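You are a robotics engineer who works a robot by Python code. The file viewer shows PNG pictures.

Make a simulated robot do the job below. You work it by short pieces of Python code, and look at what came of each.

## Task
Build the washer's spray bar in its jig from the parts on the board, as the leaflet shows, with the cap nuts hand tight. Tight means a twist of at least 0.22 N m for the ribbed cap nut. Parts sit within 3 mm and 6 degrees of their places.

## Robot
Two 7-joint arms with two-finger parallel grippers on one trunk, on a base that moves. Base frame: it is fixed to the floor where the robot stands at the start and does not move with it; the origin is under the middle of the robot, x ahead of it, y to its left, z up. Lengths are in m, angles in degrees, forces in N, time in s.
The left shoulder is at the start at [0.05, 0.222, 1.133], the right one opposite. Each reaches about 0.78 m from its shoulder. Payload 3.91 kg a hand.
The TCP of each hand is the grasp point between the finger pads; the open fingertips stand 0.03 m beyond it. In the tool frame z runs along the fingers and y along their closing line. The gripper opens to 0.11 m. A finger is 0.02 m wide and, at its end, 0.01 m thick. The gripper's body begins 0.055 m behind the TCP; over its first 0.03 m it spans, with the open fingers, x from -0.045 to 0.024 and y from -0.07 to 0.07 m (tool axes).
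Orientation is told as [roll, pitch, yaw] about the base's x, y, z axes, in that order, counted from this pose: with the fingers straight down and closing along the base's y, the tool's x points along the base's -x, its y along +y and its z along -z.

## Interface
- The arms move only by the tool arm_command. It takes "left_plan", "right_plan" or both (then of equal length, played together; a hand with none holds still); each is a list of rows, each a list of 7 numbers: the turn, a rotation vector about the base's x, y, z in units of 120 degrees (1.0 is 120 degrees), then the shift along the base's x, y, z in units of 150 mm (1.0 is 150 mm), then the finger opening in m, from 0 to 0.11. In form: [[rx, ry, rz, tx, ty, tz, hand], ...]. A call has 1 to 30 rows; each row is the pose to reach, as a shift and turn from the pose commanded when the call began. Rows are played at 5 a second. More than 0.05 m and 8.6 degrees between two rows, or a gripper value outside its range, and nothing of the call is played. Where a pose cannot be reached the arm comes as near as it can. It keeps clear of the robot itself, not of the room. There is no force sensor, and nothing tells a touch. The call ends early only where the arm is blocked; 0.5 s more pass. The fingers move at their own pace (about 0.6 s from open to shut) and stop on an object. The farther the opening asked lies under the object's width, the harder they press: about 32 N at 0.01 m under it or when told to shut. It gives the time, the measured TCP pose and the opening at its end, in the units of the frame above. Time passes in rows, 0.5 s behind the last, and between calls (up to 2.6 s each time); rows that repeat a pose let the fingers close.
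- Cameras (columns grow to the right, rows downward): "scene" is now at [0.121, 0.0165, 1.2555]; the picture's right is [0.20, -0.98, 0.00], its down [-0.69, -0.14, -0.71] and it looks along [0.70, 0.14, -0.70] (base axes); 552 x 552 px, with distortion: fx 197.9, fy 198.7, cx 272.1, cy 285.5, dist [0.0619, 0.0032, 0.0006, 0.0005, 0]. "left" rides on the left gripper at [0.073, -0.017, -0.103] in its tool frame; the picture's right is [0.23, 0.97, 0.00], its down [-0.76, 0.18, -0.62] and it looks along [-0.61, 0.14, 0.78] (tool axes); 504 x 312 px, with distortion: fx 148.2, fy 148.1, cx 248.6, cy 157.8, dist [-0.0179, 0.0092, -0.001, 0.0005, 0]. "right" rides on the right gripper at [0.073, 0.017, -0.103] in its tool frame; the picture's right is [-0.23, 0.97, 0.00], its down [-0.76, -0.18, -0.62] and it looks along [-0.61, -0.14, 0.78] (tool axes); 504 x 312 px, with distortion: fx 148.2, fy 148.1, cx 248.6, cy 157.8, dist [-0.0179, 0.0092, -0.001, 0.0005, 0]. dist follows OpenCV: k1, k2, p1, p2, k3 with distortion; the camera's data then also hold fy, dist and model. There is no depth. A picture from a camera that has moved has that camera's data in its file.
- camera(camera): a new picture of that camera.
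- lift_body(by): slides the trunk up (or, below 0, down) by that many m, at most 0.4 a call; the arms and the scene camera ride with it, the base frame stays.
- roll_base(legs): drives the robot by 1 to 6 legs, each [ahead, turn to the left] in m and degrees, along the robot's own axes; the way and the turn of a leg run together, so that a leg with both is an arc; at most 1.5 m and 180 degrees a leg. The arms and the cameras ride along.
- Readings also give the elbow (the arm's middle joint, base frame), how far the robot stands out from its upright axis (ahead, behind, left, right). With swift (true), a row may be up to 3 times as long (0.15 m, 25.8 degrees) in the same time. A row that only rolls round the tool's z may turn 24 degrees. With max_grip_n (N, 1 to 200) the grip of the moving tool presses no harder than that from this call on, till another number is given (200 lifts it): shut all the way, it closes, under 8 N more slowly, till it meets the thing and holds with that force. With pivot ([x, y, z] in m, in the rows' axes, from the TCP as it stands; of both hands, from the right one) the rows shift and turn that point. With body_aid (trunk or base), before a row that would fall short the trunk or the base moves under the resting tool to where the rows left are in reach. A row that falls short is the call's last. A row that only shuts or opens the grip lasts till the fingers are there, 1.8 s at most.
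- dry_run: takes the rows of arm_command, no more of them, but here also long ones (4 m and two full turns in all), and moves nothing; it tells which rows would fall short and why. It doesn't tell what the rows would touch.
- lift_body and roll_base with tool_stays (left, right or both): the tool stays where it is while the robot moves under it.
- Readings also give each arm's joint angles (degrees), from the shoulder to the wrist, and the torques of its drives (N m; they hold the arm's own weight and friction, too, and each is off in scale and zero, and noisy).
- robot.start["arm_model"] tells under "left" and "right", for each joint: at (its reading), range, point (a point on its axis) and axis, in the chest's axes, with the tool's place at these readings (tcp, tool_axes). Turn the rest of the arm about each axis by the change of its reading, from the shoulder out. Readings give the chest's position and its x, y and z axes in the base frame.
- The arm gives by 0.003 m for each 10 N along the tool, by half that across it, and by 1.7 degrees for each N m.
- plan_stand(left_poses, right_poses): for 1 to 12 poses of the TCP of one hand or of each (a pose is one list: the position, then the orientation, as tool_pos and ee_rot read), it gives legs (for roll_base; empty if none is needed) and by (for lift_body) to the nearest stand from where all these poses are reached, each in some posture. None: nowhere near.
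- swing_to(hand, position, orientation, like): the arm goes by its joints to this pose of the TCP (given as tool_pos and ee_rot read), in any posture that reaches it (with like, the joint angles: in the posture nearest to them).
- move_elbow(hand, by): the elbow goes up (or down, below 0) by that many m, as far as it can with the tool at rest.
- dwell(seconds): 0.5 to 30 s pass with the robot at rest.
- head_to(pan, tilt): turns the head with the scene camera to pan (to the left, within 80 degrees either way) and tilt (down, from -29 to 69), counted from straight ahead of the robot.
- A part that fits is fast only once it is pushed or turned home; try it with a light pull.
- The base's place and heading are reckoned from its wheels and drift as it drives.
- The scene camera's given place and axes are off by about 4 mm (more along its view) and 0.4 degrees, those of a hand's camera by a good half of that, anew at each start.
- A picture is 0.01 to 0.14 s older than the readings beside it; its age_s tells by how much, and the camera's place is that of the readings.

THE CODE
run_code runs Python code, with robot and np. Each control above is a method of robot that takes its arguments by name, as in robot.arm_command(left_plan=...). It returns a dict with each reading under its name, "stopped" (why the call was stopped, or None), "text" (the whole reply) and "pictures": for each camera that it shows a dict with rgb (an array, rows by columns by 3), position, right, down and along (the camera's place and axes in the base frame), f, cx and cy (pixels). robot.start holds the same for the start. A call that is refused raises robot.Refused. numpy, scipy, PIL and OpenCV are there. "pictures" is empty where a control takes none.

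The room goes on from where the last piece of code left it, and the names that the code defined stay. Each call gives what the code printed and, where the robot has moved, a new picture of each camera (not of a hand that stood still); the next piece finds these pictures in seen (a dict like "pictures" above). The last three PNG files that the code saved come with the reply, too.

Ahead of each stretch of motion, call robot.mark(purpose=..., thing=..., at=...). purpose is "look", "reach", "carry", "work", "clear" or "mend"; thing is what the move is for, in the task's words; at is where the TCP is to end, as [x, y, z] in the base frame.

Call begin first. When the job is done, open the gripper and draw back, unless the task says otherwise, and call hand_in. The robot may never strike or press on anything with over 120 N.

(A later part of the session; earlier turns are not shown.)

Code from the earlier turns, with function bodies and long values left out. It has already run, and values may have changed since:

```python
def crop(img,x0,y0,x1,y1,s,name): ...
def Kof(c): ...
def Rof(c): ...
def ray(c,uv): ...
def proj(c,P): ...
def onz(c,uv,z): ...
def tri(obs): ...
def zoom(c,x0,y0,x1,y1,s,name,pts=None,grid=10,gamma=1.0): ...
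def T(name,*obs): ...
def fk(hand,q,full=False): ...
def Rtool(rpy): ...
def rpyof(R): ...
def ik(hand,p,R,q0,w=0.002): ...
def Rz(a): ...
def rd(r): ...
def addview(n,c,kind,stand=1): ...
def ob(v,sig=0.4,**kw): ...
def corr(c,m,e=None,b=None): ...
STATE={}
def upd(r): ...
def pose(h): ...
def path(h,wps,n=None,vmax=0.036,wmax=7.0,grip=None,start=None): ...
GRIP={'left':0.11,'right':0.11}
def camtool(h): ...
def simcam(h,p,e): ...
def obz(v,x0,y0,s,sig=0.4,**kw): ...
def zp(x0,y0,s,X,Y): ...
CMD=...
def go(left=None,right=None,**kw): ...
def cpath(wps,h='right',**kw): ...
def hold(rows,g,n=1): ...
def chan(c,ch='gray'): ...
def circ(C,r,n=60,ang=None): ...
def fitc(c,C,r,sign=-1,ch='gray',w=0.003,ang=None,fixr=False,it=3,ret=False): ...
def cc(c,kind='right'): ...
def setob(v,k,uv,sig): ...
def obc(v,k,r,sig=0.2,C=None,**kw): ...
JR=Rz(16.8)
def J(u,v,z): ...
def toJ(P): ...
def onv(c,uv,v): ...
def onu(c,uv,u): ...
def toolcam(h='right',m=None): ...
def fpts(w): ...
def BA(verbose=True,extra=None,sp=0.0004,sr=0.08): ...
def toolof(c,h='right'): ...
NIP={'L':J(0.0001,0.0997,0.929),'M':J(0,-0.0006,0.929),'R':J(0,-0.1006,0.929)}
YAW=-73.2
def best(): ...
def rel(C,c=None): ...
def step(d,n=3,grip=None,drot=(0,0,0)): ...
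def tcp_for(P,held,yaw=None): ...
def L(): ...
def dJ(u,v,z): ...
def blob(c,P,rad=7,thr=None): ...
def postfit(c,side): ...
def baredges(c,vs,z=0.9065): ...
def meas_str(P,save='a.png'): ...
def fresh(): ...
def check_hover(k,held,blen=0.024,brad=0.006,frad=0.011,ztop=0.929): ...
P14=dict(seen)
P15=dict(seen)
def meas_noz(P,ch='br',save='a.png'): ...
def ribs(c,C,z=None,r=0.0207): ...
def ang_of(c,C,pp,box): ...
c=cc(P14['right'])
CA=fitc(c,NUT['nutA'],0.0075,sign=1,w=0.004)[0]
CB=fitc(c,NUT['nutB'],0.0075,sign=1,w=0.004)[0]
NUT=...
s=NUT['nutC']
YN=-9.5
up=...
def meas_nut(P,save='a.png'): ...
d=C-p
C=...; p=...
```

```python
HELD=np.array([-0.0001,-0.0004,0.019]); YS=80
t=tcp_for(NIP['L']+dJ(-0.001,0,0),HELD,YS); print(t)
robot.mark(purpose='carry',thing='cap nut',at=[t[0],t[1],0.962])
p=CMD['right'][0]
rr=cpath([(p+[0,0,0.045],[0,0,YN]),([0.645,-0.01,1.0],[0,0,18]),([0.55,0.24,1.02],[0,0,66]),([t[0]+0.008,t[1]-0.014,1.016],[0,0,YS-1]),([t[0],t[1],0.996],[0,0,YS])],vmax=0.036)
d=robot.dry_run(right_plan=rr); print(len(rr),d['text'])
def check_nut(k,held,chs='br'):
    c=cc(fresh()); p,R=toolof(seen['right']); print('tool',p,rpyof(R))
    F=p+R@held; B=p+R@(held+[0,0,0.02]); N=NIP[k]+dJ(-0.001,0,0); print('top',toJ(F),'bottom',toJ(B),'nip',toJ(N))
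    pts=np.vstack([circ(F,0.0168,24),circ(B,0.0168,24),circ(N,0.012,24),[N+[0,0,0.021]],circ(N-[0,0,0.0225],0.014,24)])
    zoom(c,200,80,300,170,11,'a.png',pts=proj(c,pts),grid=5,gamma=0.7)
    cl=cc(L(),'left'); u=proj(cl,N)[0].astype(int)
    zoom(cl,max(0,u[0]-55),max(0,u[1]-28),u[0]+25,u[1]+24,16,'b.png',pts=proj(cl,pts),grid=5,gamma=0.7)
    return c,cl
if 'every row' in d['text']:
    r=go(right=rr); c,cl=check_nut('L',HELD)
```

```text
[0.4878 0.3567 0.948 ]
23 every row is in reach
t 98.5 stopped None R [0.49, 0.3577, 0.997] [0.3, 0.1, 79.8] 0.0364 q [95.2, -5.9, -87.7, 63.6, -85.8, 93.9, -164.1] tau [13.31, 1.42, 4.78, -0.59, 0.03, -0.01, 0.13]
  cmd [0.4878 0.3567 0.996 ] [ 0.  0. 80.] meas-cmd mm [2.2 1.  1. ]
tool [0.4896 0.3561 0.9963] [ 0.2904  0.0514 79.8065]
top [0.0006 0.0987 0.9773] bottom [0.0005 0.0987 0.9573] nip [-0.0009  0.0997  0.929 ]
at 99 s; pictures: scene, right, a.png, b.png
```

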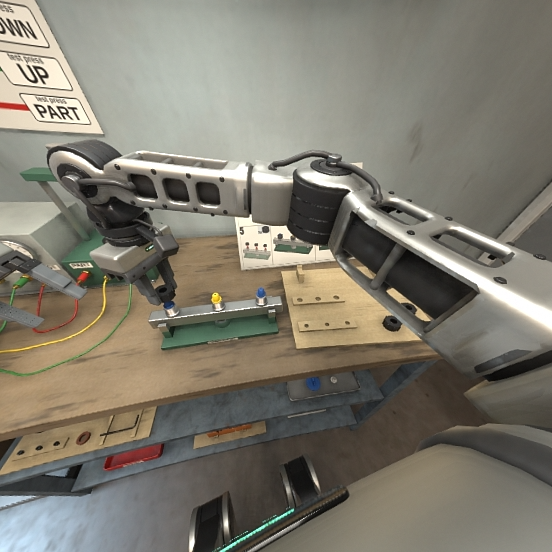

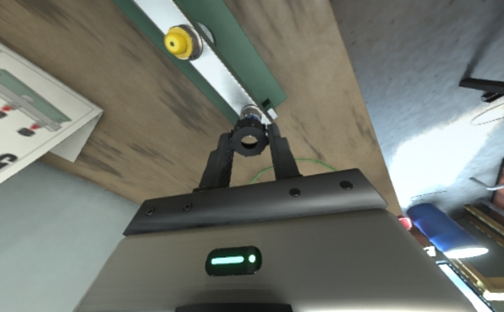

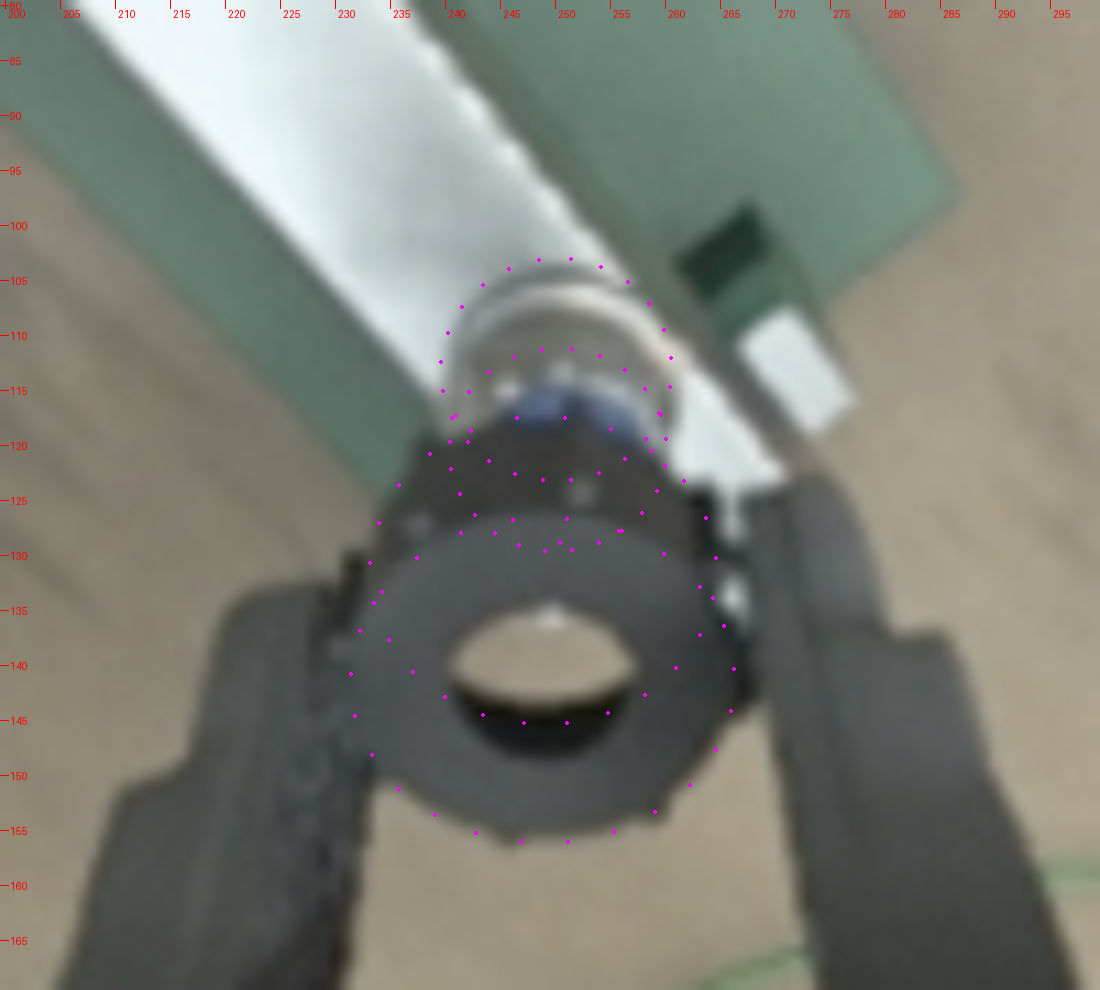

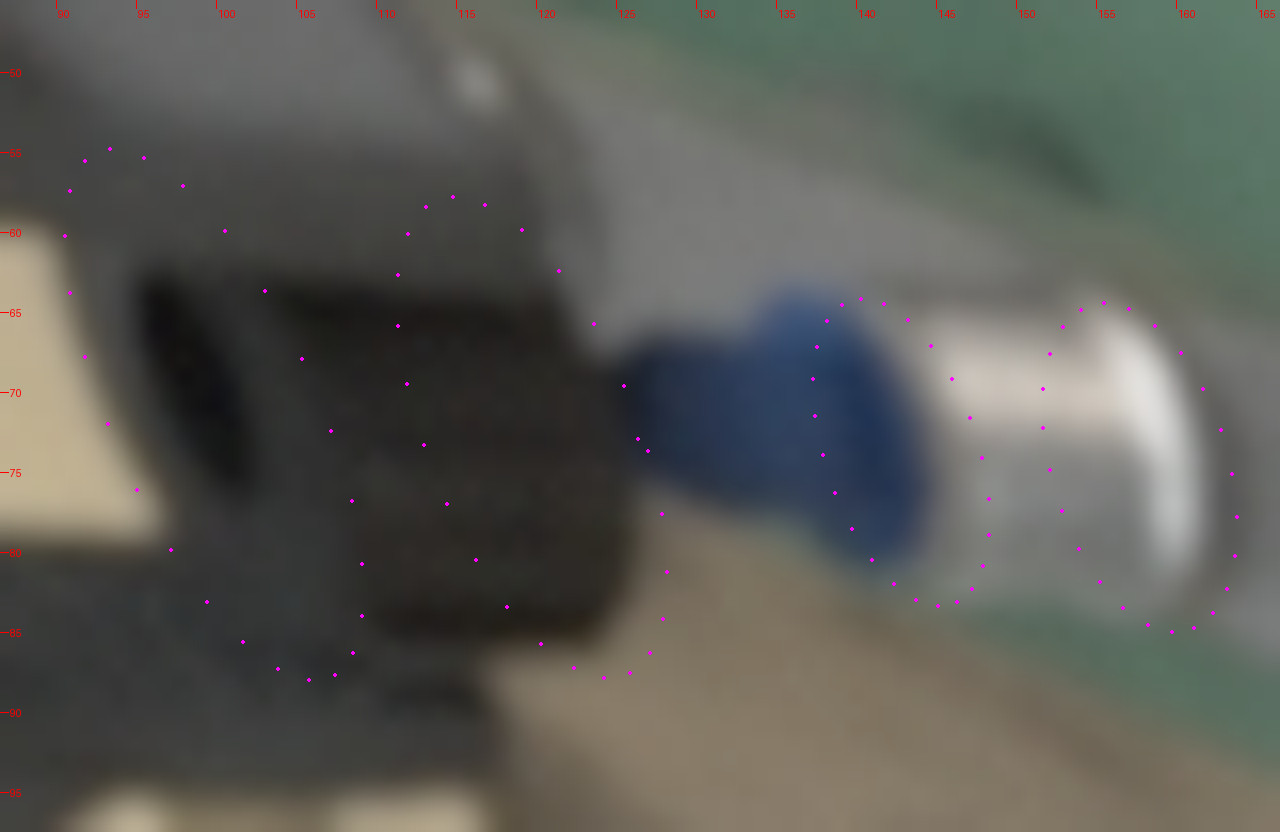

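```python
P18=dict(seen)
print(baredges(c,[-0.05,-0.03,0.03,0.045,0.06,0.075]).tolist())
C,rad,rms=fitc(c,NIP['M']+[0,0,0.005],0.0105,ch='yb',w=0.003,ang=(-30,140),fixr=True); print('yellow flange',toJ(C),rad,rms)
print(postfit(c,1).round(2).tolist())
for k,ang in(('L',(200,320)),('M',(0,120))):
    C,rad,rms=fitc(c,NIP[k]-[0,0,0.0225],0.014,sign=1,w=0.002,ang=ang,fixr=True); print(k,'foot',toJ(C),rms)
C,rad,rms=fitc(c,NIP['L']+[0,0,0.004],0.0105,ch='br',w=0.003,ang=(215,305),fixr=True); print('blue flange',toJ(C),rad,rms)
zoom(c,155,15,225,75,16,'a.png',pts=proj(c,np.vstack([circ(J(-0.001,-0.0006,0.9065),0.014,24),circ(J(-0.001,-0.0006,0.934),0.0105,24),[J(-0.001,-0.0006,0.95)]])),grid=5)
```

```text
code39:27: RuntimeWarning: invalid value encountered in scalar divide
  g=-np.gradient(acc); w=np.maximum(g-0.6*g.max(),0); e.append((w*ts).sum()/w.sum())
[[-50.0, nan, nan], [-30.0, 0.01, 23.66], [30.0, -1.3, 26.59], [45.0, -1.3, 26.57], [60.0, -1.28, 26.62], [75.0, -1.25, 26.85]]
yellow flange [-0.0011  0.0016  0.934 ] 0.0105 0.14213367094231075
code39:16: RuntimeWarning: invalid value encountered in scalar divide
  g=-np.gradient(acc); w=np.maximum(g-0.6*g.max(),0); e.append((w*ts).sum()/w.sum())
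[[0.01, 1.09, 7.73, 16.04], [nan, nan, nan, nan]]
L foot [-0.0007  0.1002  0.9065] 0.06515209919358075
M foot [0.     0.0014 0.9065] 0.11108975512570587
blue flange [-0.001   0.1007  0.933 ] 0.0105 0.046361777277122214
at 99 s; pictures: a.png
```

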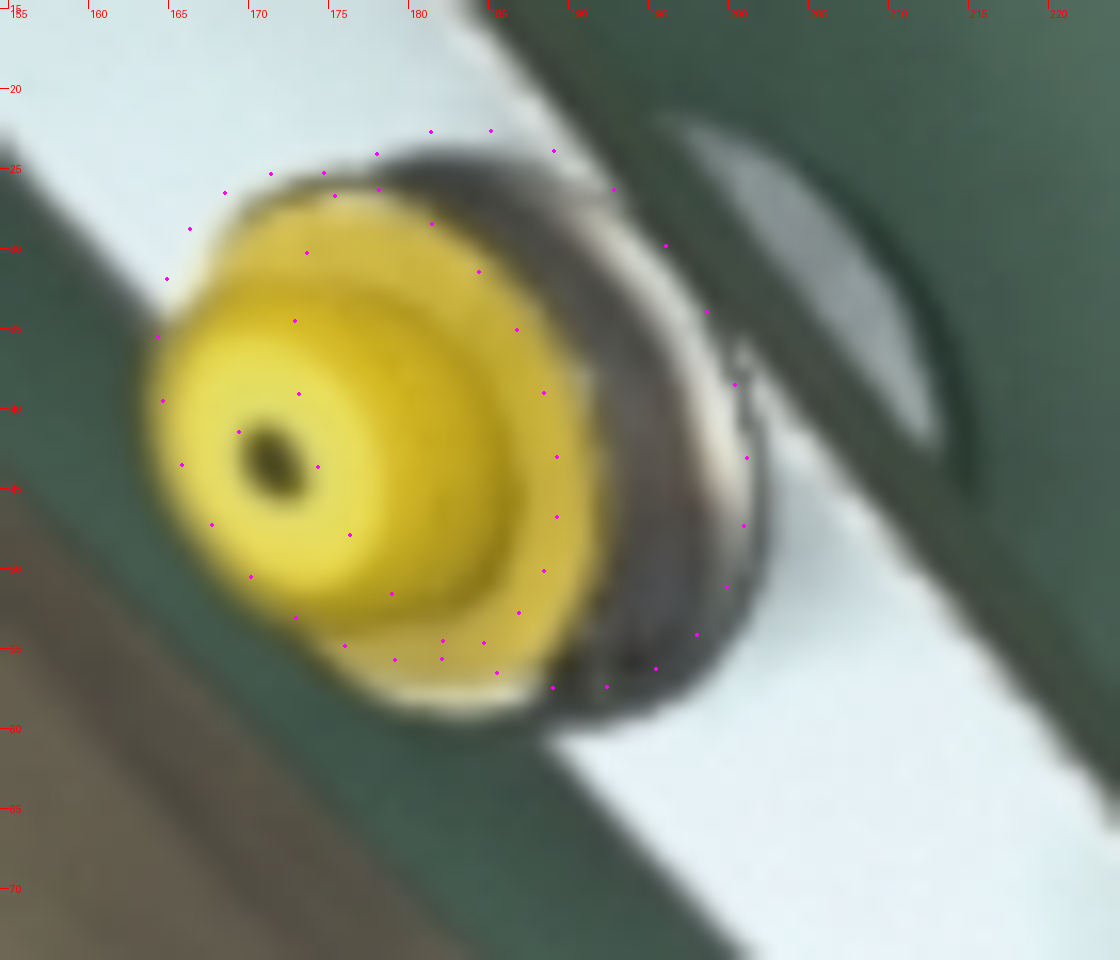

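```python
p=CMD['right'][0]; cor=dJ(-0.0008,0.0018,0)
rr=cpath([(p+cor+[0,0,-0.006],[0,0,YS]),(p+cor+[0,0,-0.031],[0,0,YS])],n=7)
r=go(right=rr); c,cl=check_nut('L',HELD)
```

```text
t 100.2 stopped None R [0.4879, 0.3588, 0.9674] [0.3, -0.3, 79.8] 0.0364 q [92.3, -5.8, -89.6, 64.6, -87.8, 90.9, -163.4] tau [11.98, 1.12, 3.97, 0.06, 0.2, 0.37, 0.1]
  cmd [0.4865 0.3581 0.965 ] [ 0.  0. 80.] meas-cmd mm [1.4 0.7 2.4]
tool [0.4893 0.3595 0.9663] [ 0.2312 -0.2901 79.7589]
top [0.0013 0.1021 0.9473] bottom [0.0013 0.1022 0.9273] nip [-0.0009  0.0997  0.929 ]
at 100 s; pictures: scene, right, a.png, b.png
```

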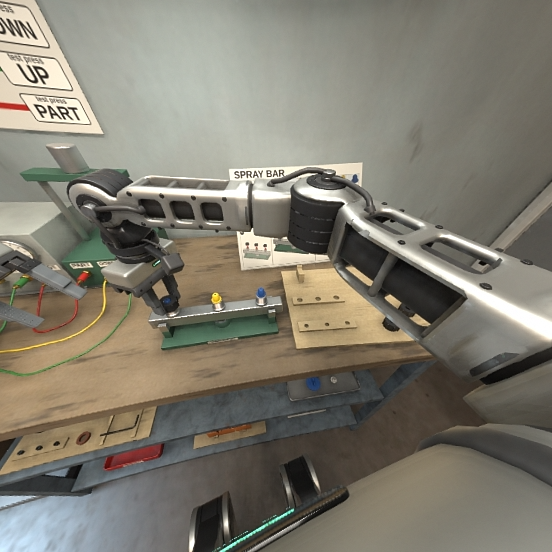

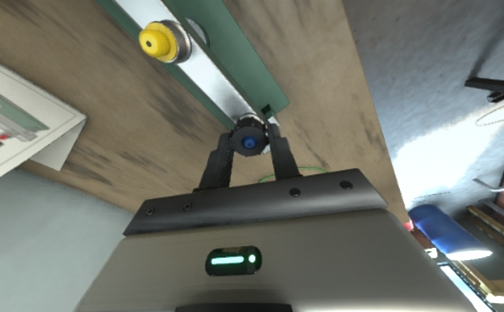

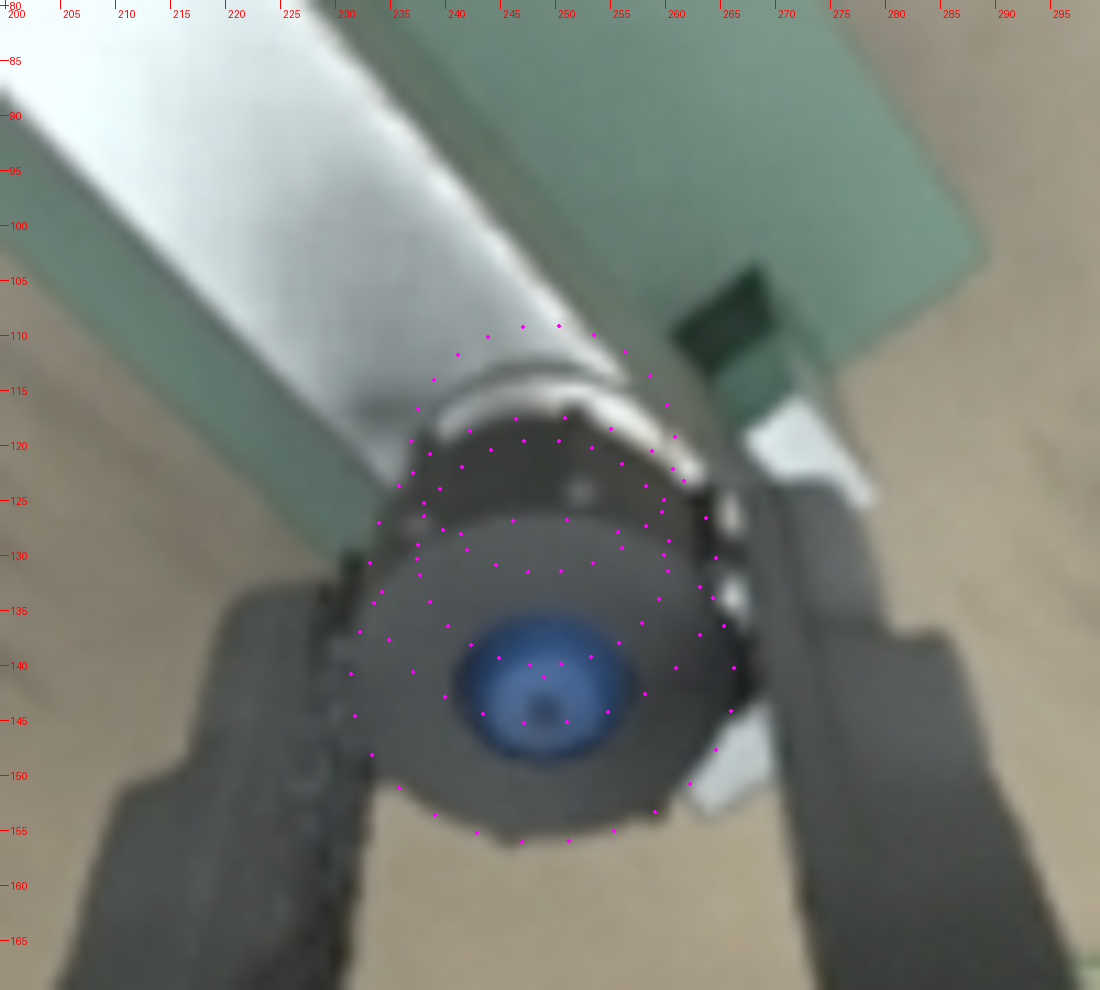

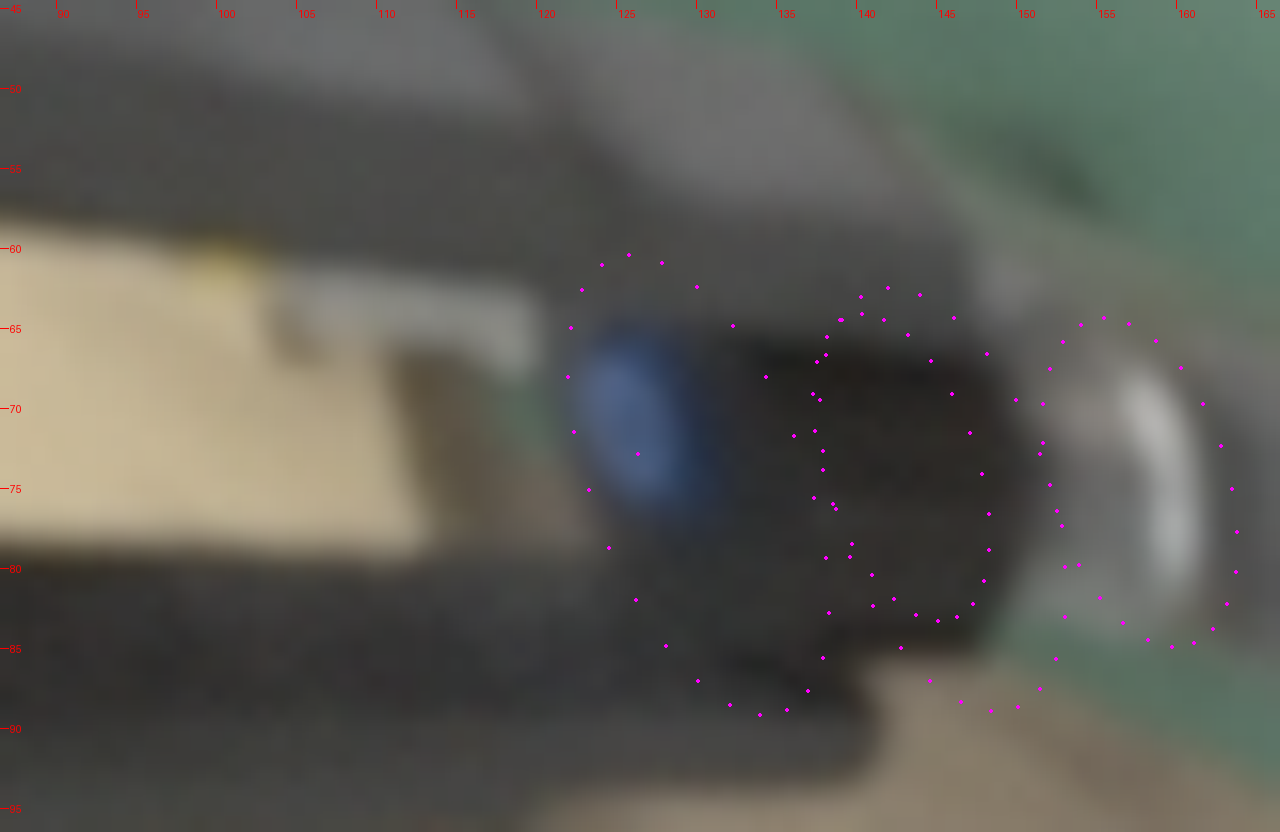

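```python
P19=dict(seen); P19['left']=L()
print(baredges(c,[0.03,0.045,0.06,0.075]).tolist())
C,rad,rms=fitc(c,NIP['M']+[0,0.002,0.005],0.0105,ch='yb',w=0.003,ang=(-30,140),fixr=True); print('yellow flange',toJ(C),rad,rms)
for k,ang in(('L',(210,300)),('M',(0,120))):
    C,rad,rms=fitc(c,NIP[k]+dJ(0,0.003,-0.0225),0.014,sign=1,w=0.002,ang=ang,fixr=True); print(k,'foot',toJ(C),rms)
print([toJ(onz(c,zp(200,80,11,*q),0.8957)) for q in[(742,440),(800,397)]],[toJ(onz(c,zp(200,80,11,*q),0.8495)) for q in[(990,255)]])
c18=cc(P18['right']); print([toJ(onz(c18,zp(200,80,11,*q),0.8957)) for q in[(737,350),(790,306)]],[toJ(onz(c18,zp(200,80,11,*q),0.8495)) for q in[(958,190)]])
zoom(P19['scene'],145,275,200,330,20,'a.png',grid=5,gamma=0.6)
zoom(P19['left'],105,45,205,105,14,'b.png',grid=5,gamma=0.5)
```

```text
[[30.0, 0.53, 26.63], [45.0, 0.54, 26.5], [60.0, 0.55, 26.55], [75.0, 0.61, 26.71]]
yellow flange [0.001  0.0033 0.934 ] 0.0105 0.1733564682706168
L foot [0.0016 0.1018 0.9065] 0.10035448165602032
M foot [0.0017 0.0031 0.9065] 0.09855778608073001
[array([-0.0159,  0.1166,  0.8957]), array([-0.0238,  0.1166,  0.8957])] [array([-0.0475,  0.1366,  0.8495])]
[array([-0.0179,  0.1155,  0.8957]), array([-0.0263,  0.1152,  0.8957])] [array([-0.0498,  0.1343,  0.8495])]
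at 100 s; pictures: a.png, b.png
```

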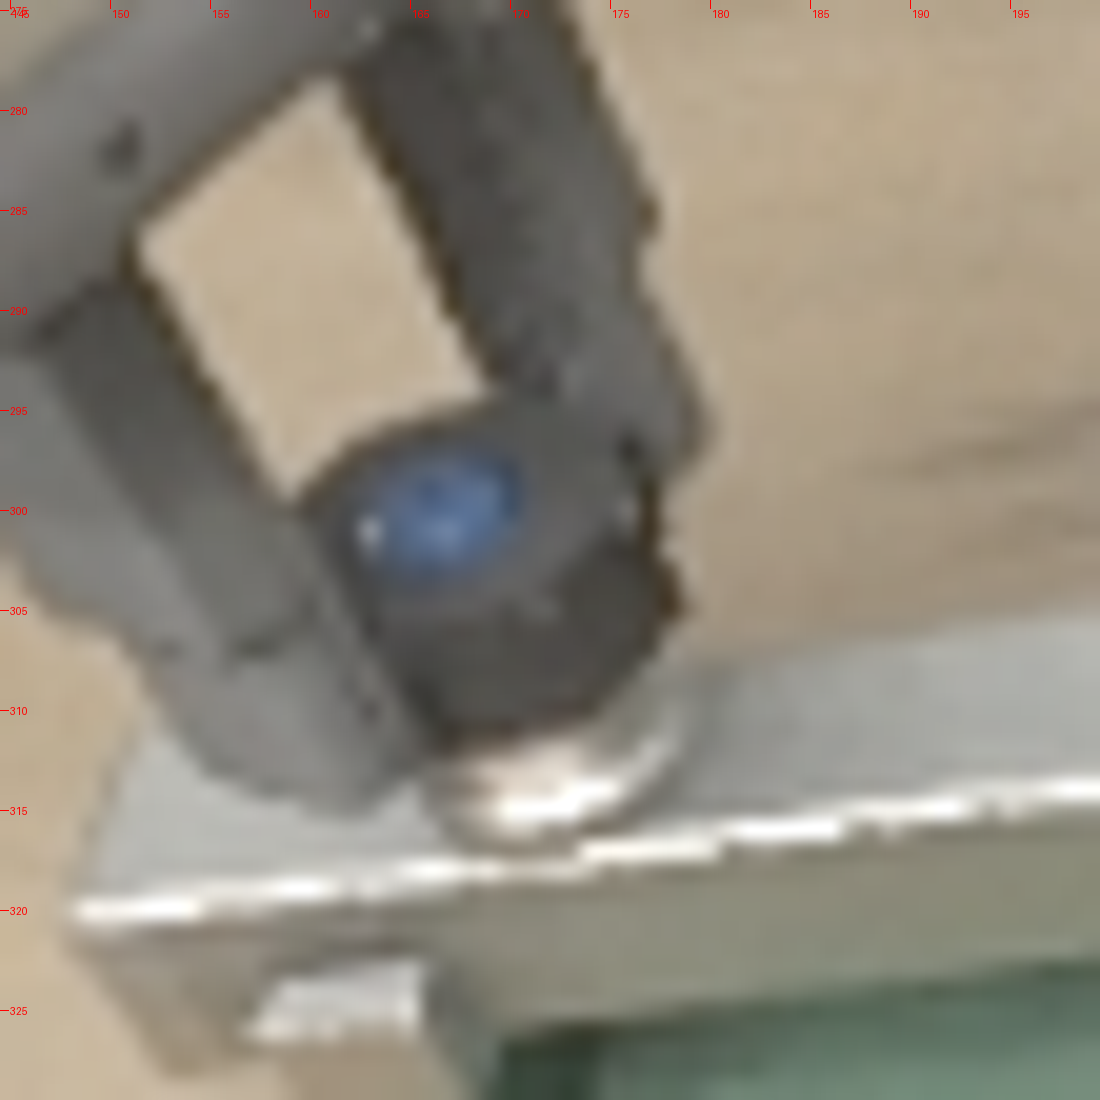

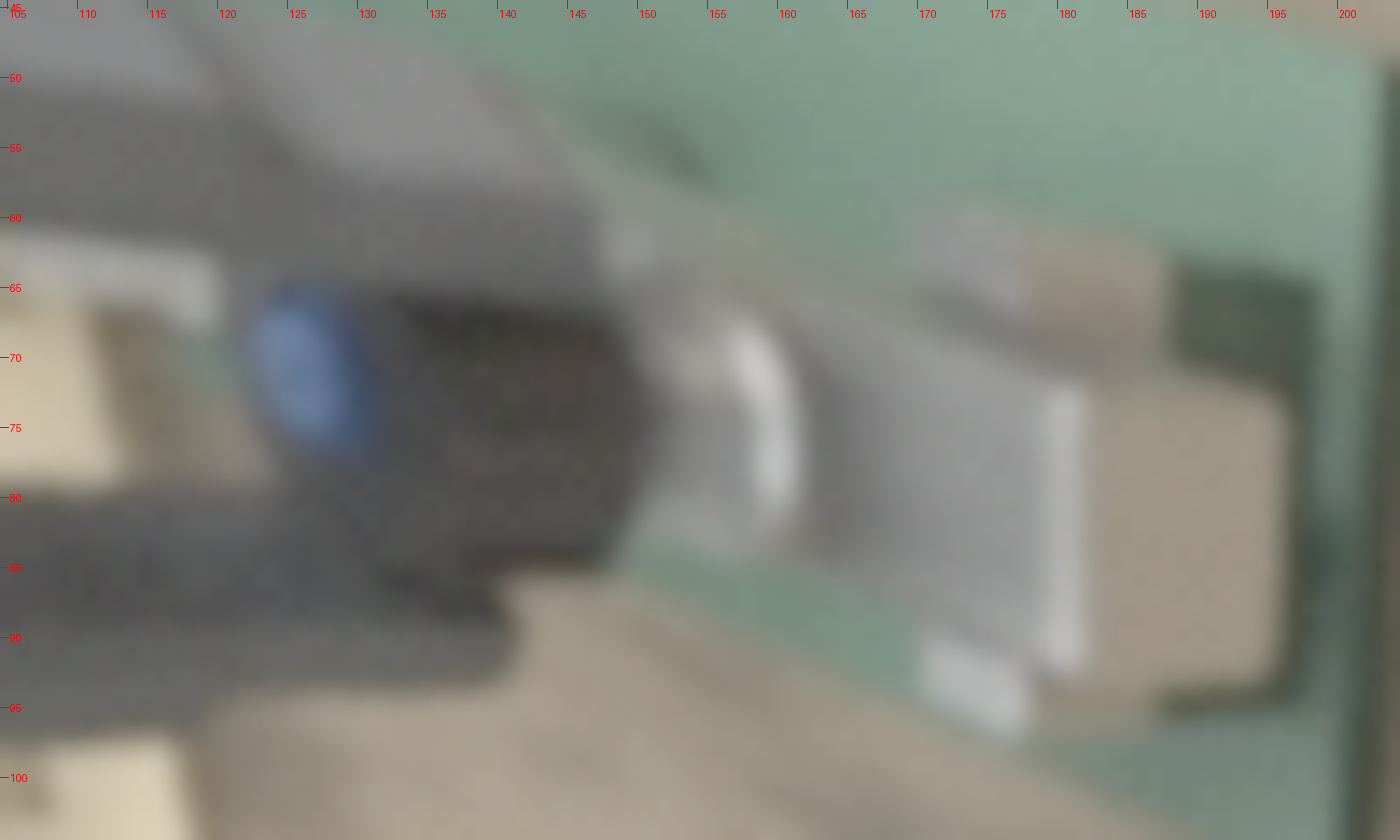

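```python
r=go(right=step([0,0,-0.0025],n=2))
def state(save=True):
    c=cc(fresh()); p,R=toolof(seen['right']); print('cam tool',toJ(p),rpyof(R).round(1))
    if save:
        zoom(c,205,90,295,170,11,'a.png',grid=5,gamma=0.6)
    return c
c=state(); zoom(L(),105,45,205,105,14,'b.png',grid=5,gamma=0.5)
```

```text
t 101.0 stopped None R [0.4879, 0.3594, 0.9637] [0.2, -0.3, 79.8] 0.0364 q [92.1, -6.0, -89.8, 64.3, -88.0, 90.6, -163.5] tau [12.22, 1.5, 4.2, 0.62, 0.61, 0.75, 0.08]
  cmd [0.4865 0.3581 0.9625] [ 0.  0. 80.] meas-cmd mm [1.4 1.3 1.2]
cam tool [-0.0007  0.1033  0.9643] [ 0.1 -0.2 79.8]
at 101 s; pictures: scene, a.png, b.png
```

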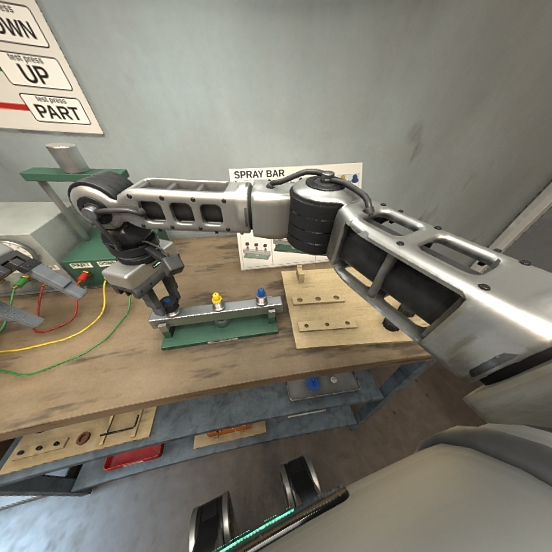

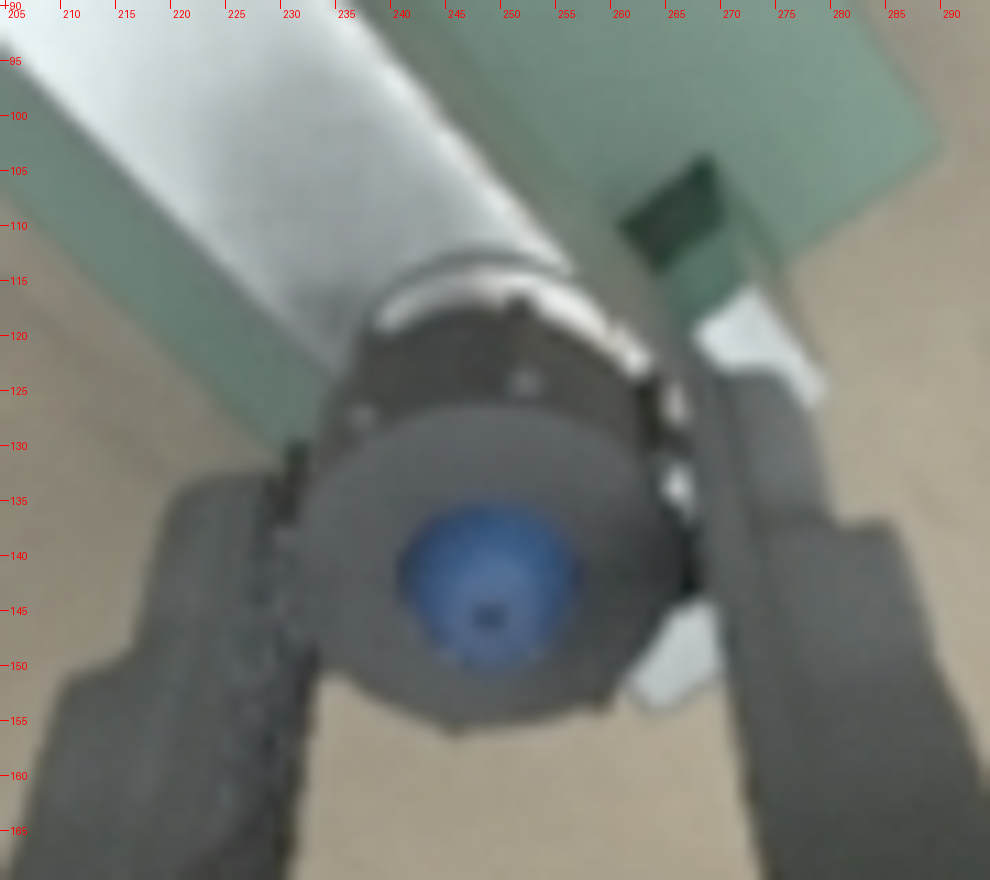

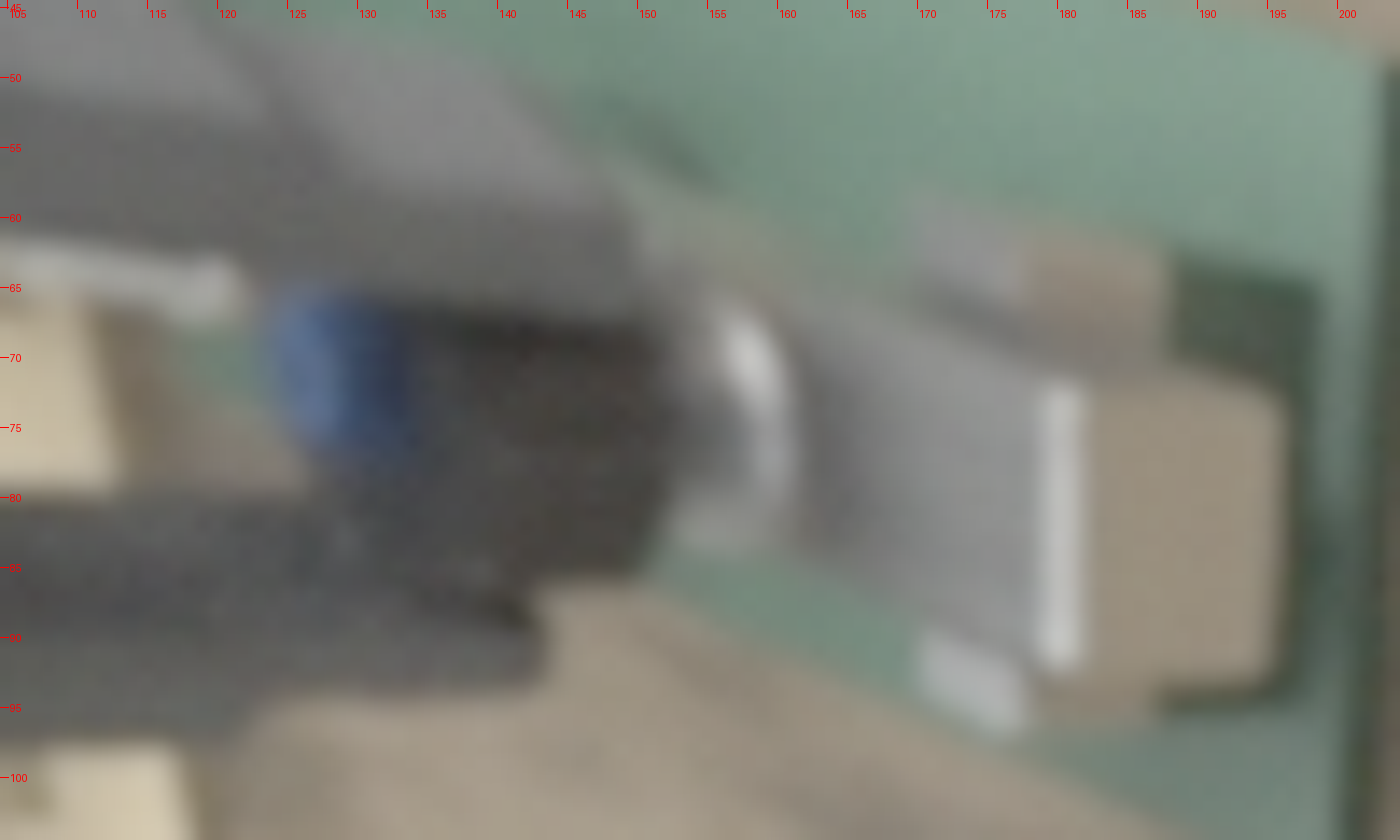

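```python
def wrench(tau,base,q=None):
    q=STATE['right_joint angles'] if q is None else q
    t,Rt,pts,ax=fk('right',q,True); t=t+Rt@np.array([0,0,0.03])
    Jv=np.cross(ax,t-pts); d=np.array(tau)-np.array(base); sg=np.array([.3,.3,.2,.2,.05,.05,.04])
    F=np.linalg.lstsq(Jv/sg[:,None],-d/sg,rcond=None)[0]
    print('F on tool (u,v,z)',(JR.T@Rz(25.9)@F).round(1),'res',(Jv@F+d).round(2),'twist',round(d[6],2))
BASE={'L':[13.4,1.3,4.9,-0.55,0.07,-0.01,0.12]}
wrench([11.98,1.12,3.97,0.06,0.2,0.37,0.1],BASE['L']); wrench(STATE['right_joint torques'],BASE['L'])
print(baredges(c,[0.03,0.045,0.06,0.075]).tolist())
for k,ang in(('L',(210,300)),('M',(0,120))):
    C,rad,rms=fitc(c,NIP[k]+dJ(0,0.003,-0.0225),0.014,sign=1,w=0.002,ang=ang,fixr=True); print(k,'foot',toJ(C),rms)
p,R=toolof(seen['right']); print(toJ(p+R@HELD))
```

```text
F on tool (u,v,z) [1.1 1.5 2.7] res [-0.04 -0.25  0.05  0.38 -0.05  0.01 -0.02] twist -0.02
F on tool (u,v,z) [3.1 3.  1.1] res [-0.    0.36  0.01  0.48 -0.02 -0.01 -0.04] twist -0.04
[[30.0, -1.5, 26.66], [45.0, -1.4, 26.7], [60.0, -1.48, 26.89], [75.0, -1.48, 26.73]]
L foot [-0.0006  0.1022  0.9065] 0.11901625743397251
M foot [-0.0001  0.003   0.9065] 0.07124527330991545
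[-0.0003  0.1033  0.9453]
at 101 s; pictures: none, as the robot has not moved
```

```python
r=go(right=step(dJ(0.0005,0.0005,-0.0035),n=2)); wrench(r['right_joint torques'],BASE['L'])
c=state(); zoom(L(),105,45,205,105,14,'b.png',grid=5,gamma=0.5)
```

```text
t 101.5 stopped None R [0.4879, 0.3594, 0.9637] [0.2, -0.3, 79.8] 0.0364 q [92.0, -6.1, -89.8, 64.1, -88.1, 90.6, -163.7] tau [9.21, -0.06, 2.85, -0.21, 0.42, 0.16, 0.09]
  cmd [0.4869 0.3588 0.959 ] [ 0.  0. 80.] meas-cmd mm [1.  0.6 4.7]
F on tool (u,v,z) [1.8 0.3 8.6] res [-0.3  -0.67  0.21 -0.23 -0.03  0.03 -0.03] twist -0.03
cam tool [-0.0007  0.1033  0.9643] [ 0.1 -0.2 79.8]
at 102 s; pictures: scene, a.png, b.png
```

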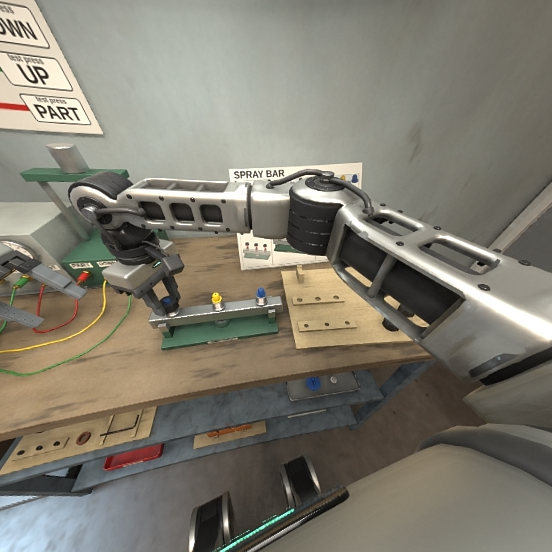

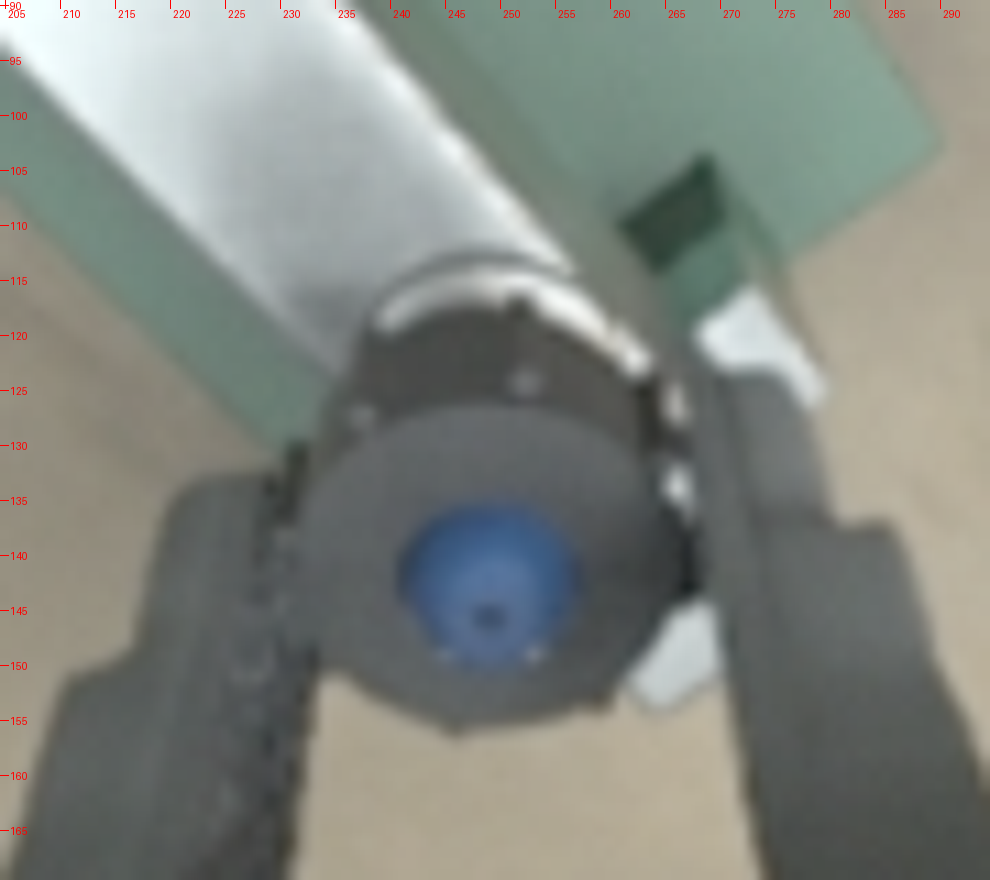

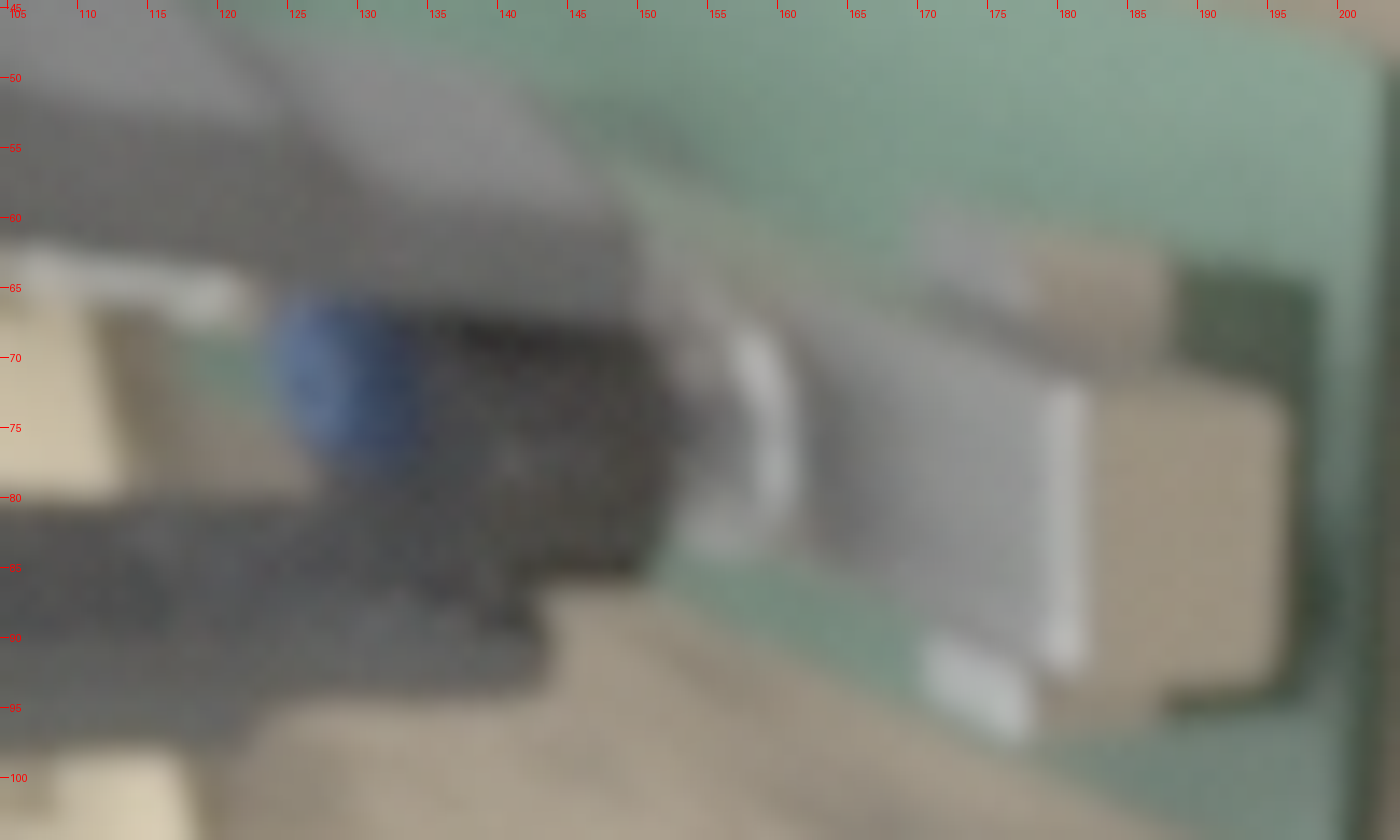

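```python
robot.mark(purpose='work',thing='cap nut',at=[0.488,0.358,0.959])
def turn(deg,rate=18,ease=True):
    n=max(1,int(np.ceil(abs(deg)/rate))+(1 if ease and abs(deg)>rate else 0))
    if n>=3 and ease:
        w=np.ones(n); w[0]=w[-1]=0.5
    else: w=np.ones(n)
    a=np.cumsum(w)/w.sum()*deg
    return [[0.,0.,float(-x/120),0.,0.,0.,GRIP['right']] for x in a]
r=go(right=turn(180)); wrench(r['right_joint torques'],BASE['L'])
c=state(); zoom(L(),105,45,205,105,14,'b.png',grid=5,gamma=0.5)
```

```text
t 104.1 stopped None R [0.4875, 0.3574, 0.9625] [0.1, -0.3, -99.9] 0.0364 q [92.2, -6.0, -92.2, 64.6, -86.9, 89.1, 16.3] tau [11.1, -0.08, 3.8, -0.27, -0.04, -1.63, 0.15]
  cmd [0.4869 0.3588 0.959 ] [   0.    0. -100.] meas-cmd mm [ 0.6 -1.4  3.5]
F on tool (u,v,z) [-1.9 -7.   8.2] res [ 0.43  0.42 -0.28  0.27  0.02 -0.03  0.03] twist 0.03
cam tool [-0.0021  0.1012  0.9617] [  0.   -0.3 -99.9]
at 104 s; pictures: scene, right, a.png, b.png
```

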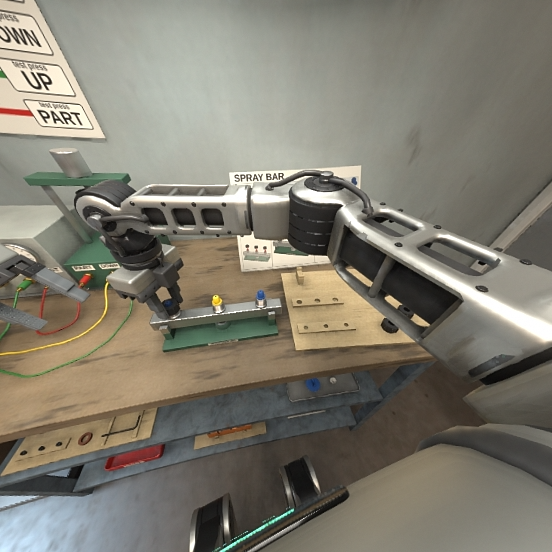

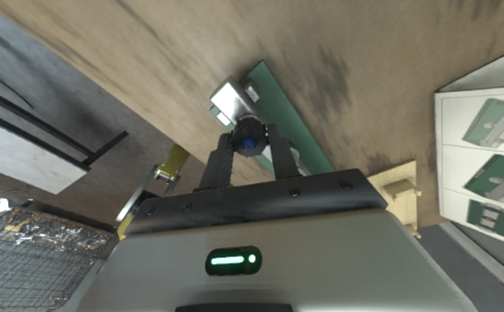

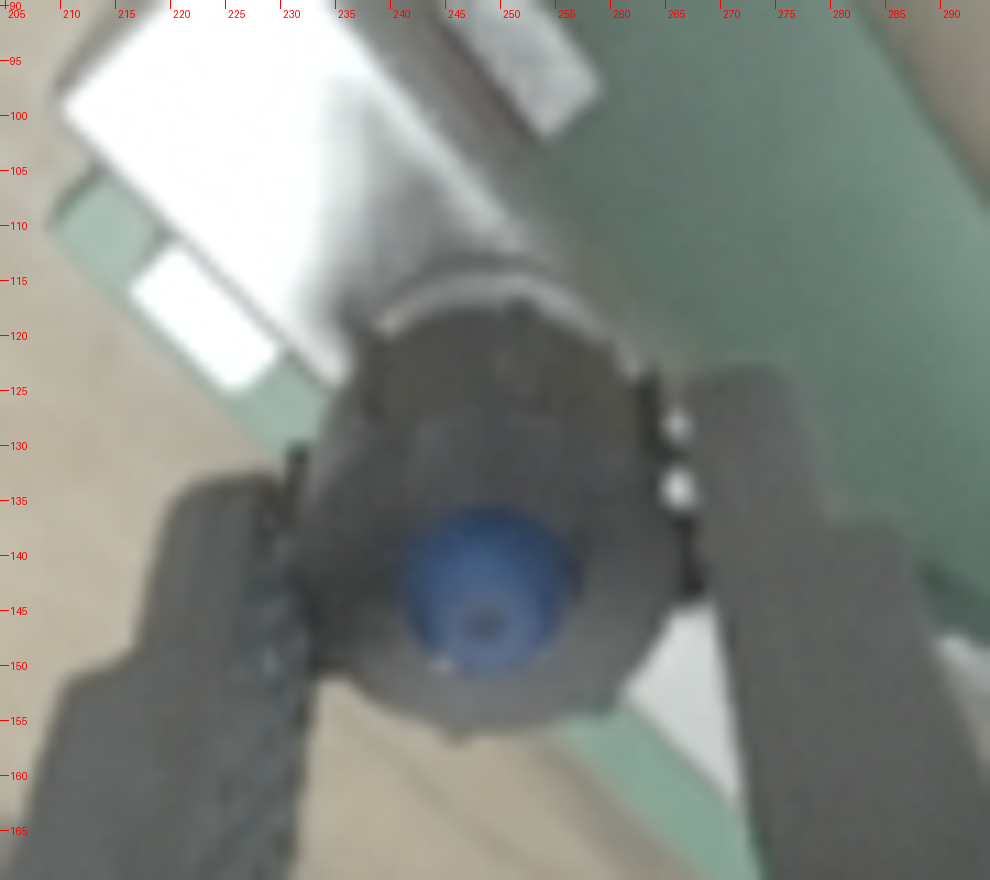

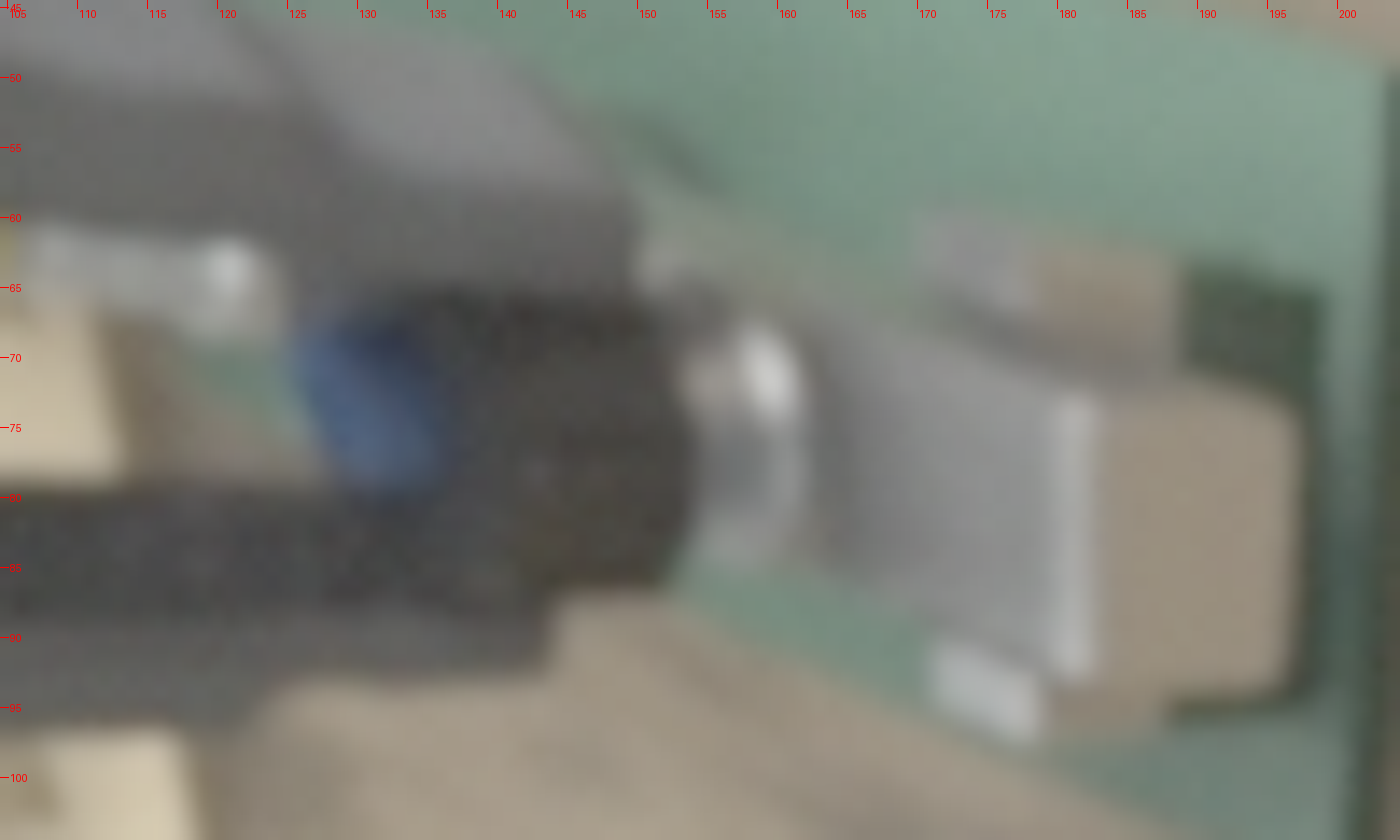

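```python
def turn(deg,rate=18,shift=None):
    a=[]; 
    if abs(deg)<=8: a=[deg]
    else:
        n=int(np.ceil((abs(deg)-8-min(8,(abs(deg)-8)/2))/rate))
        last=min(8,(abs(deg)-8)/2)
        a=np.sign(deg)*np.cumsum([8]+[(abs(deg)-8-last)/n]*n+[last])
    s=np.zeros(3) if shift is None else np.array(shift)/0.15
    return [[0.,0.,float(-x/120),float(s[0]),float(s[1]),float(s[2]),GRIP['right']] for x in a]
r=go(right=turn(80,shift=dJ(0,-0.0005,0))); wrench(r['right_joint torques'],BASE['L'])
c=state(); zoom(L(),105,45,205,105,14,'b.png',grid=5,gamma=0.5)
```

```text
t 105.7 stopped None R [0.4865, 0.3593, 0.9619] [0.2, -0.1, -179.5] 0.0368 q [92.9, -6.1, -93.3, 64.6, -85.7, 88.2, 96.0] tau [11.31, 1.31, 3.19, -1.06, -0.13, -0.01, 0.21]
  cmd [0.487  0.3583 0.959 ] [  0.   0. 180.] meas-cmd mm [-0.5  1.   2.9]
F on tool (u,v,z) [-0.9  0.2  5.7] res [ 0.05 -0.31 -0.05 -0.35  0.02  0.01  0.09] twist 0.09
cam tool [-0.0023  0.1007  0.961 ] [   0.1   -0.2 -179.6]
at 106 s; pictures: scene, right, a.png, b.png
```

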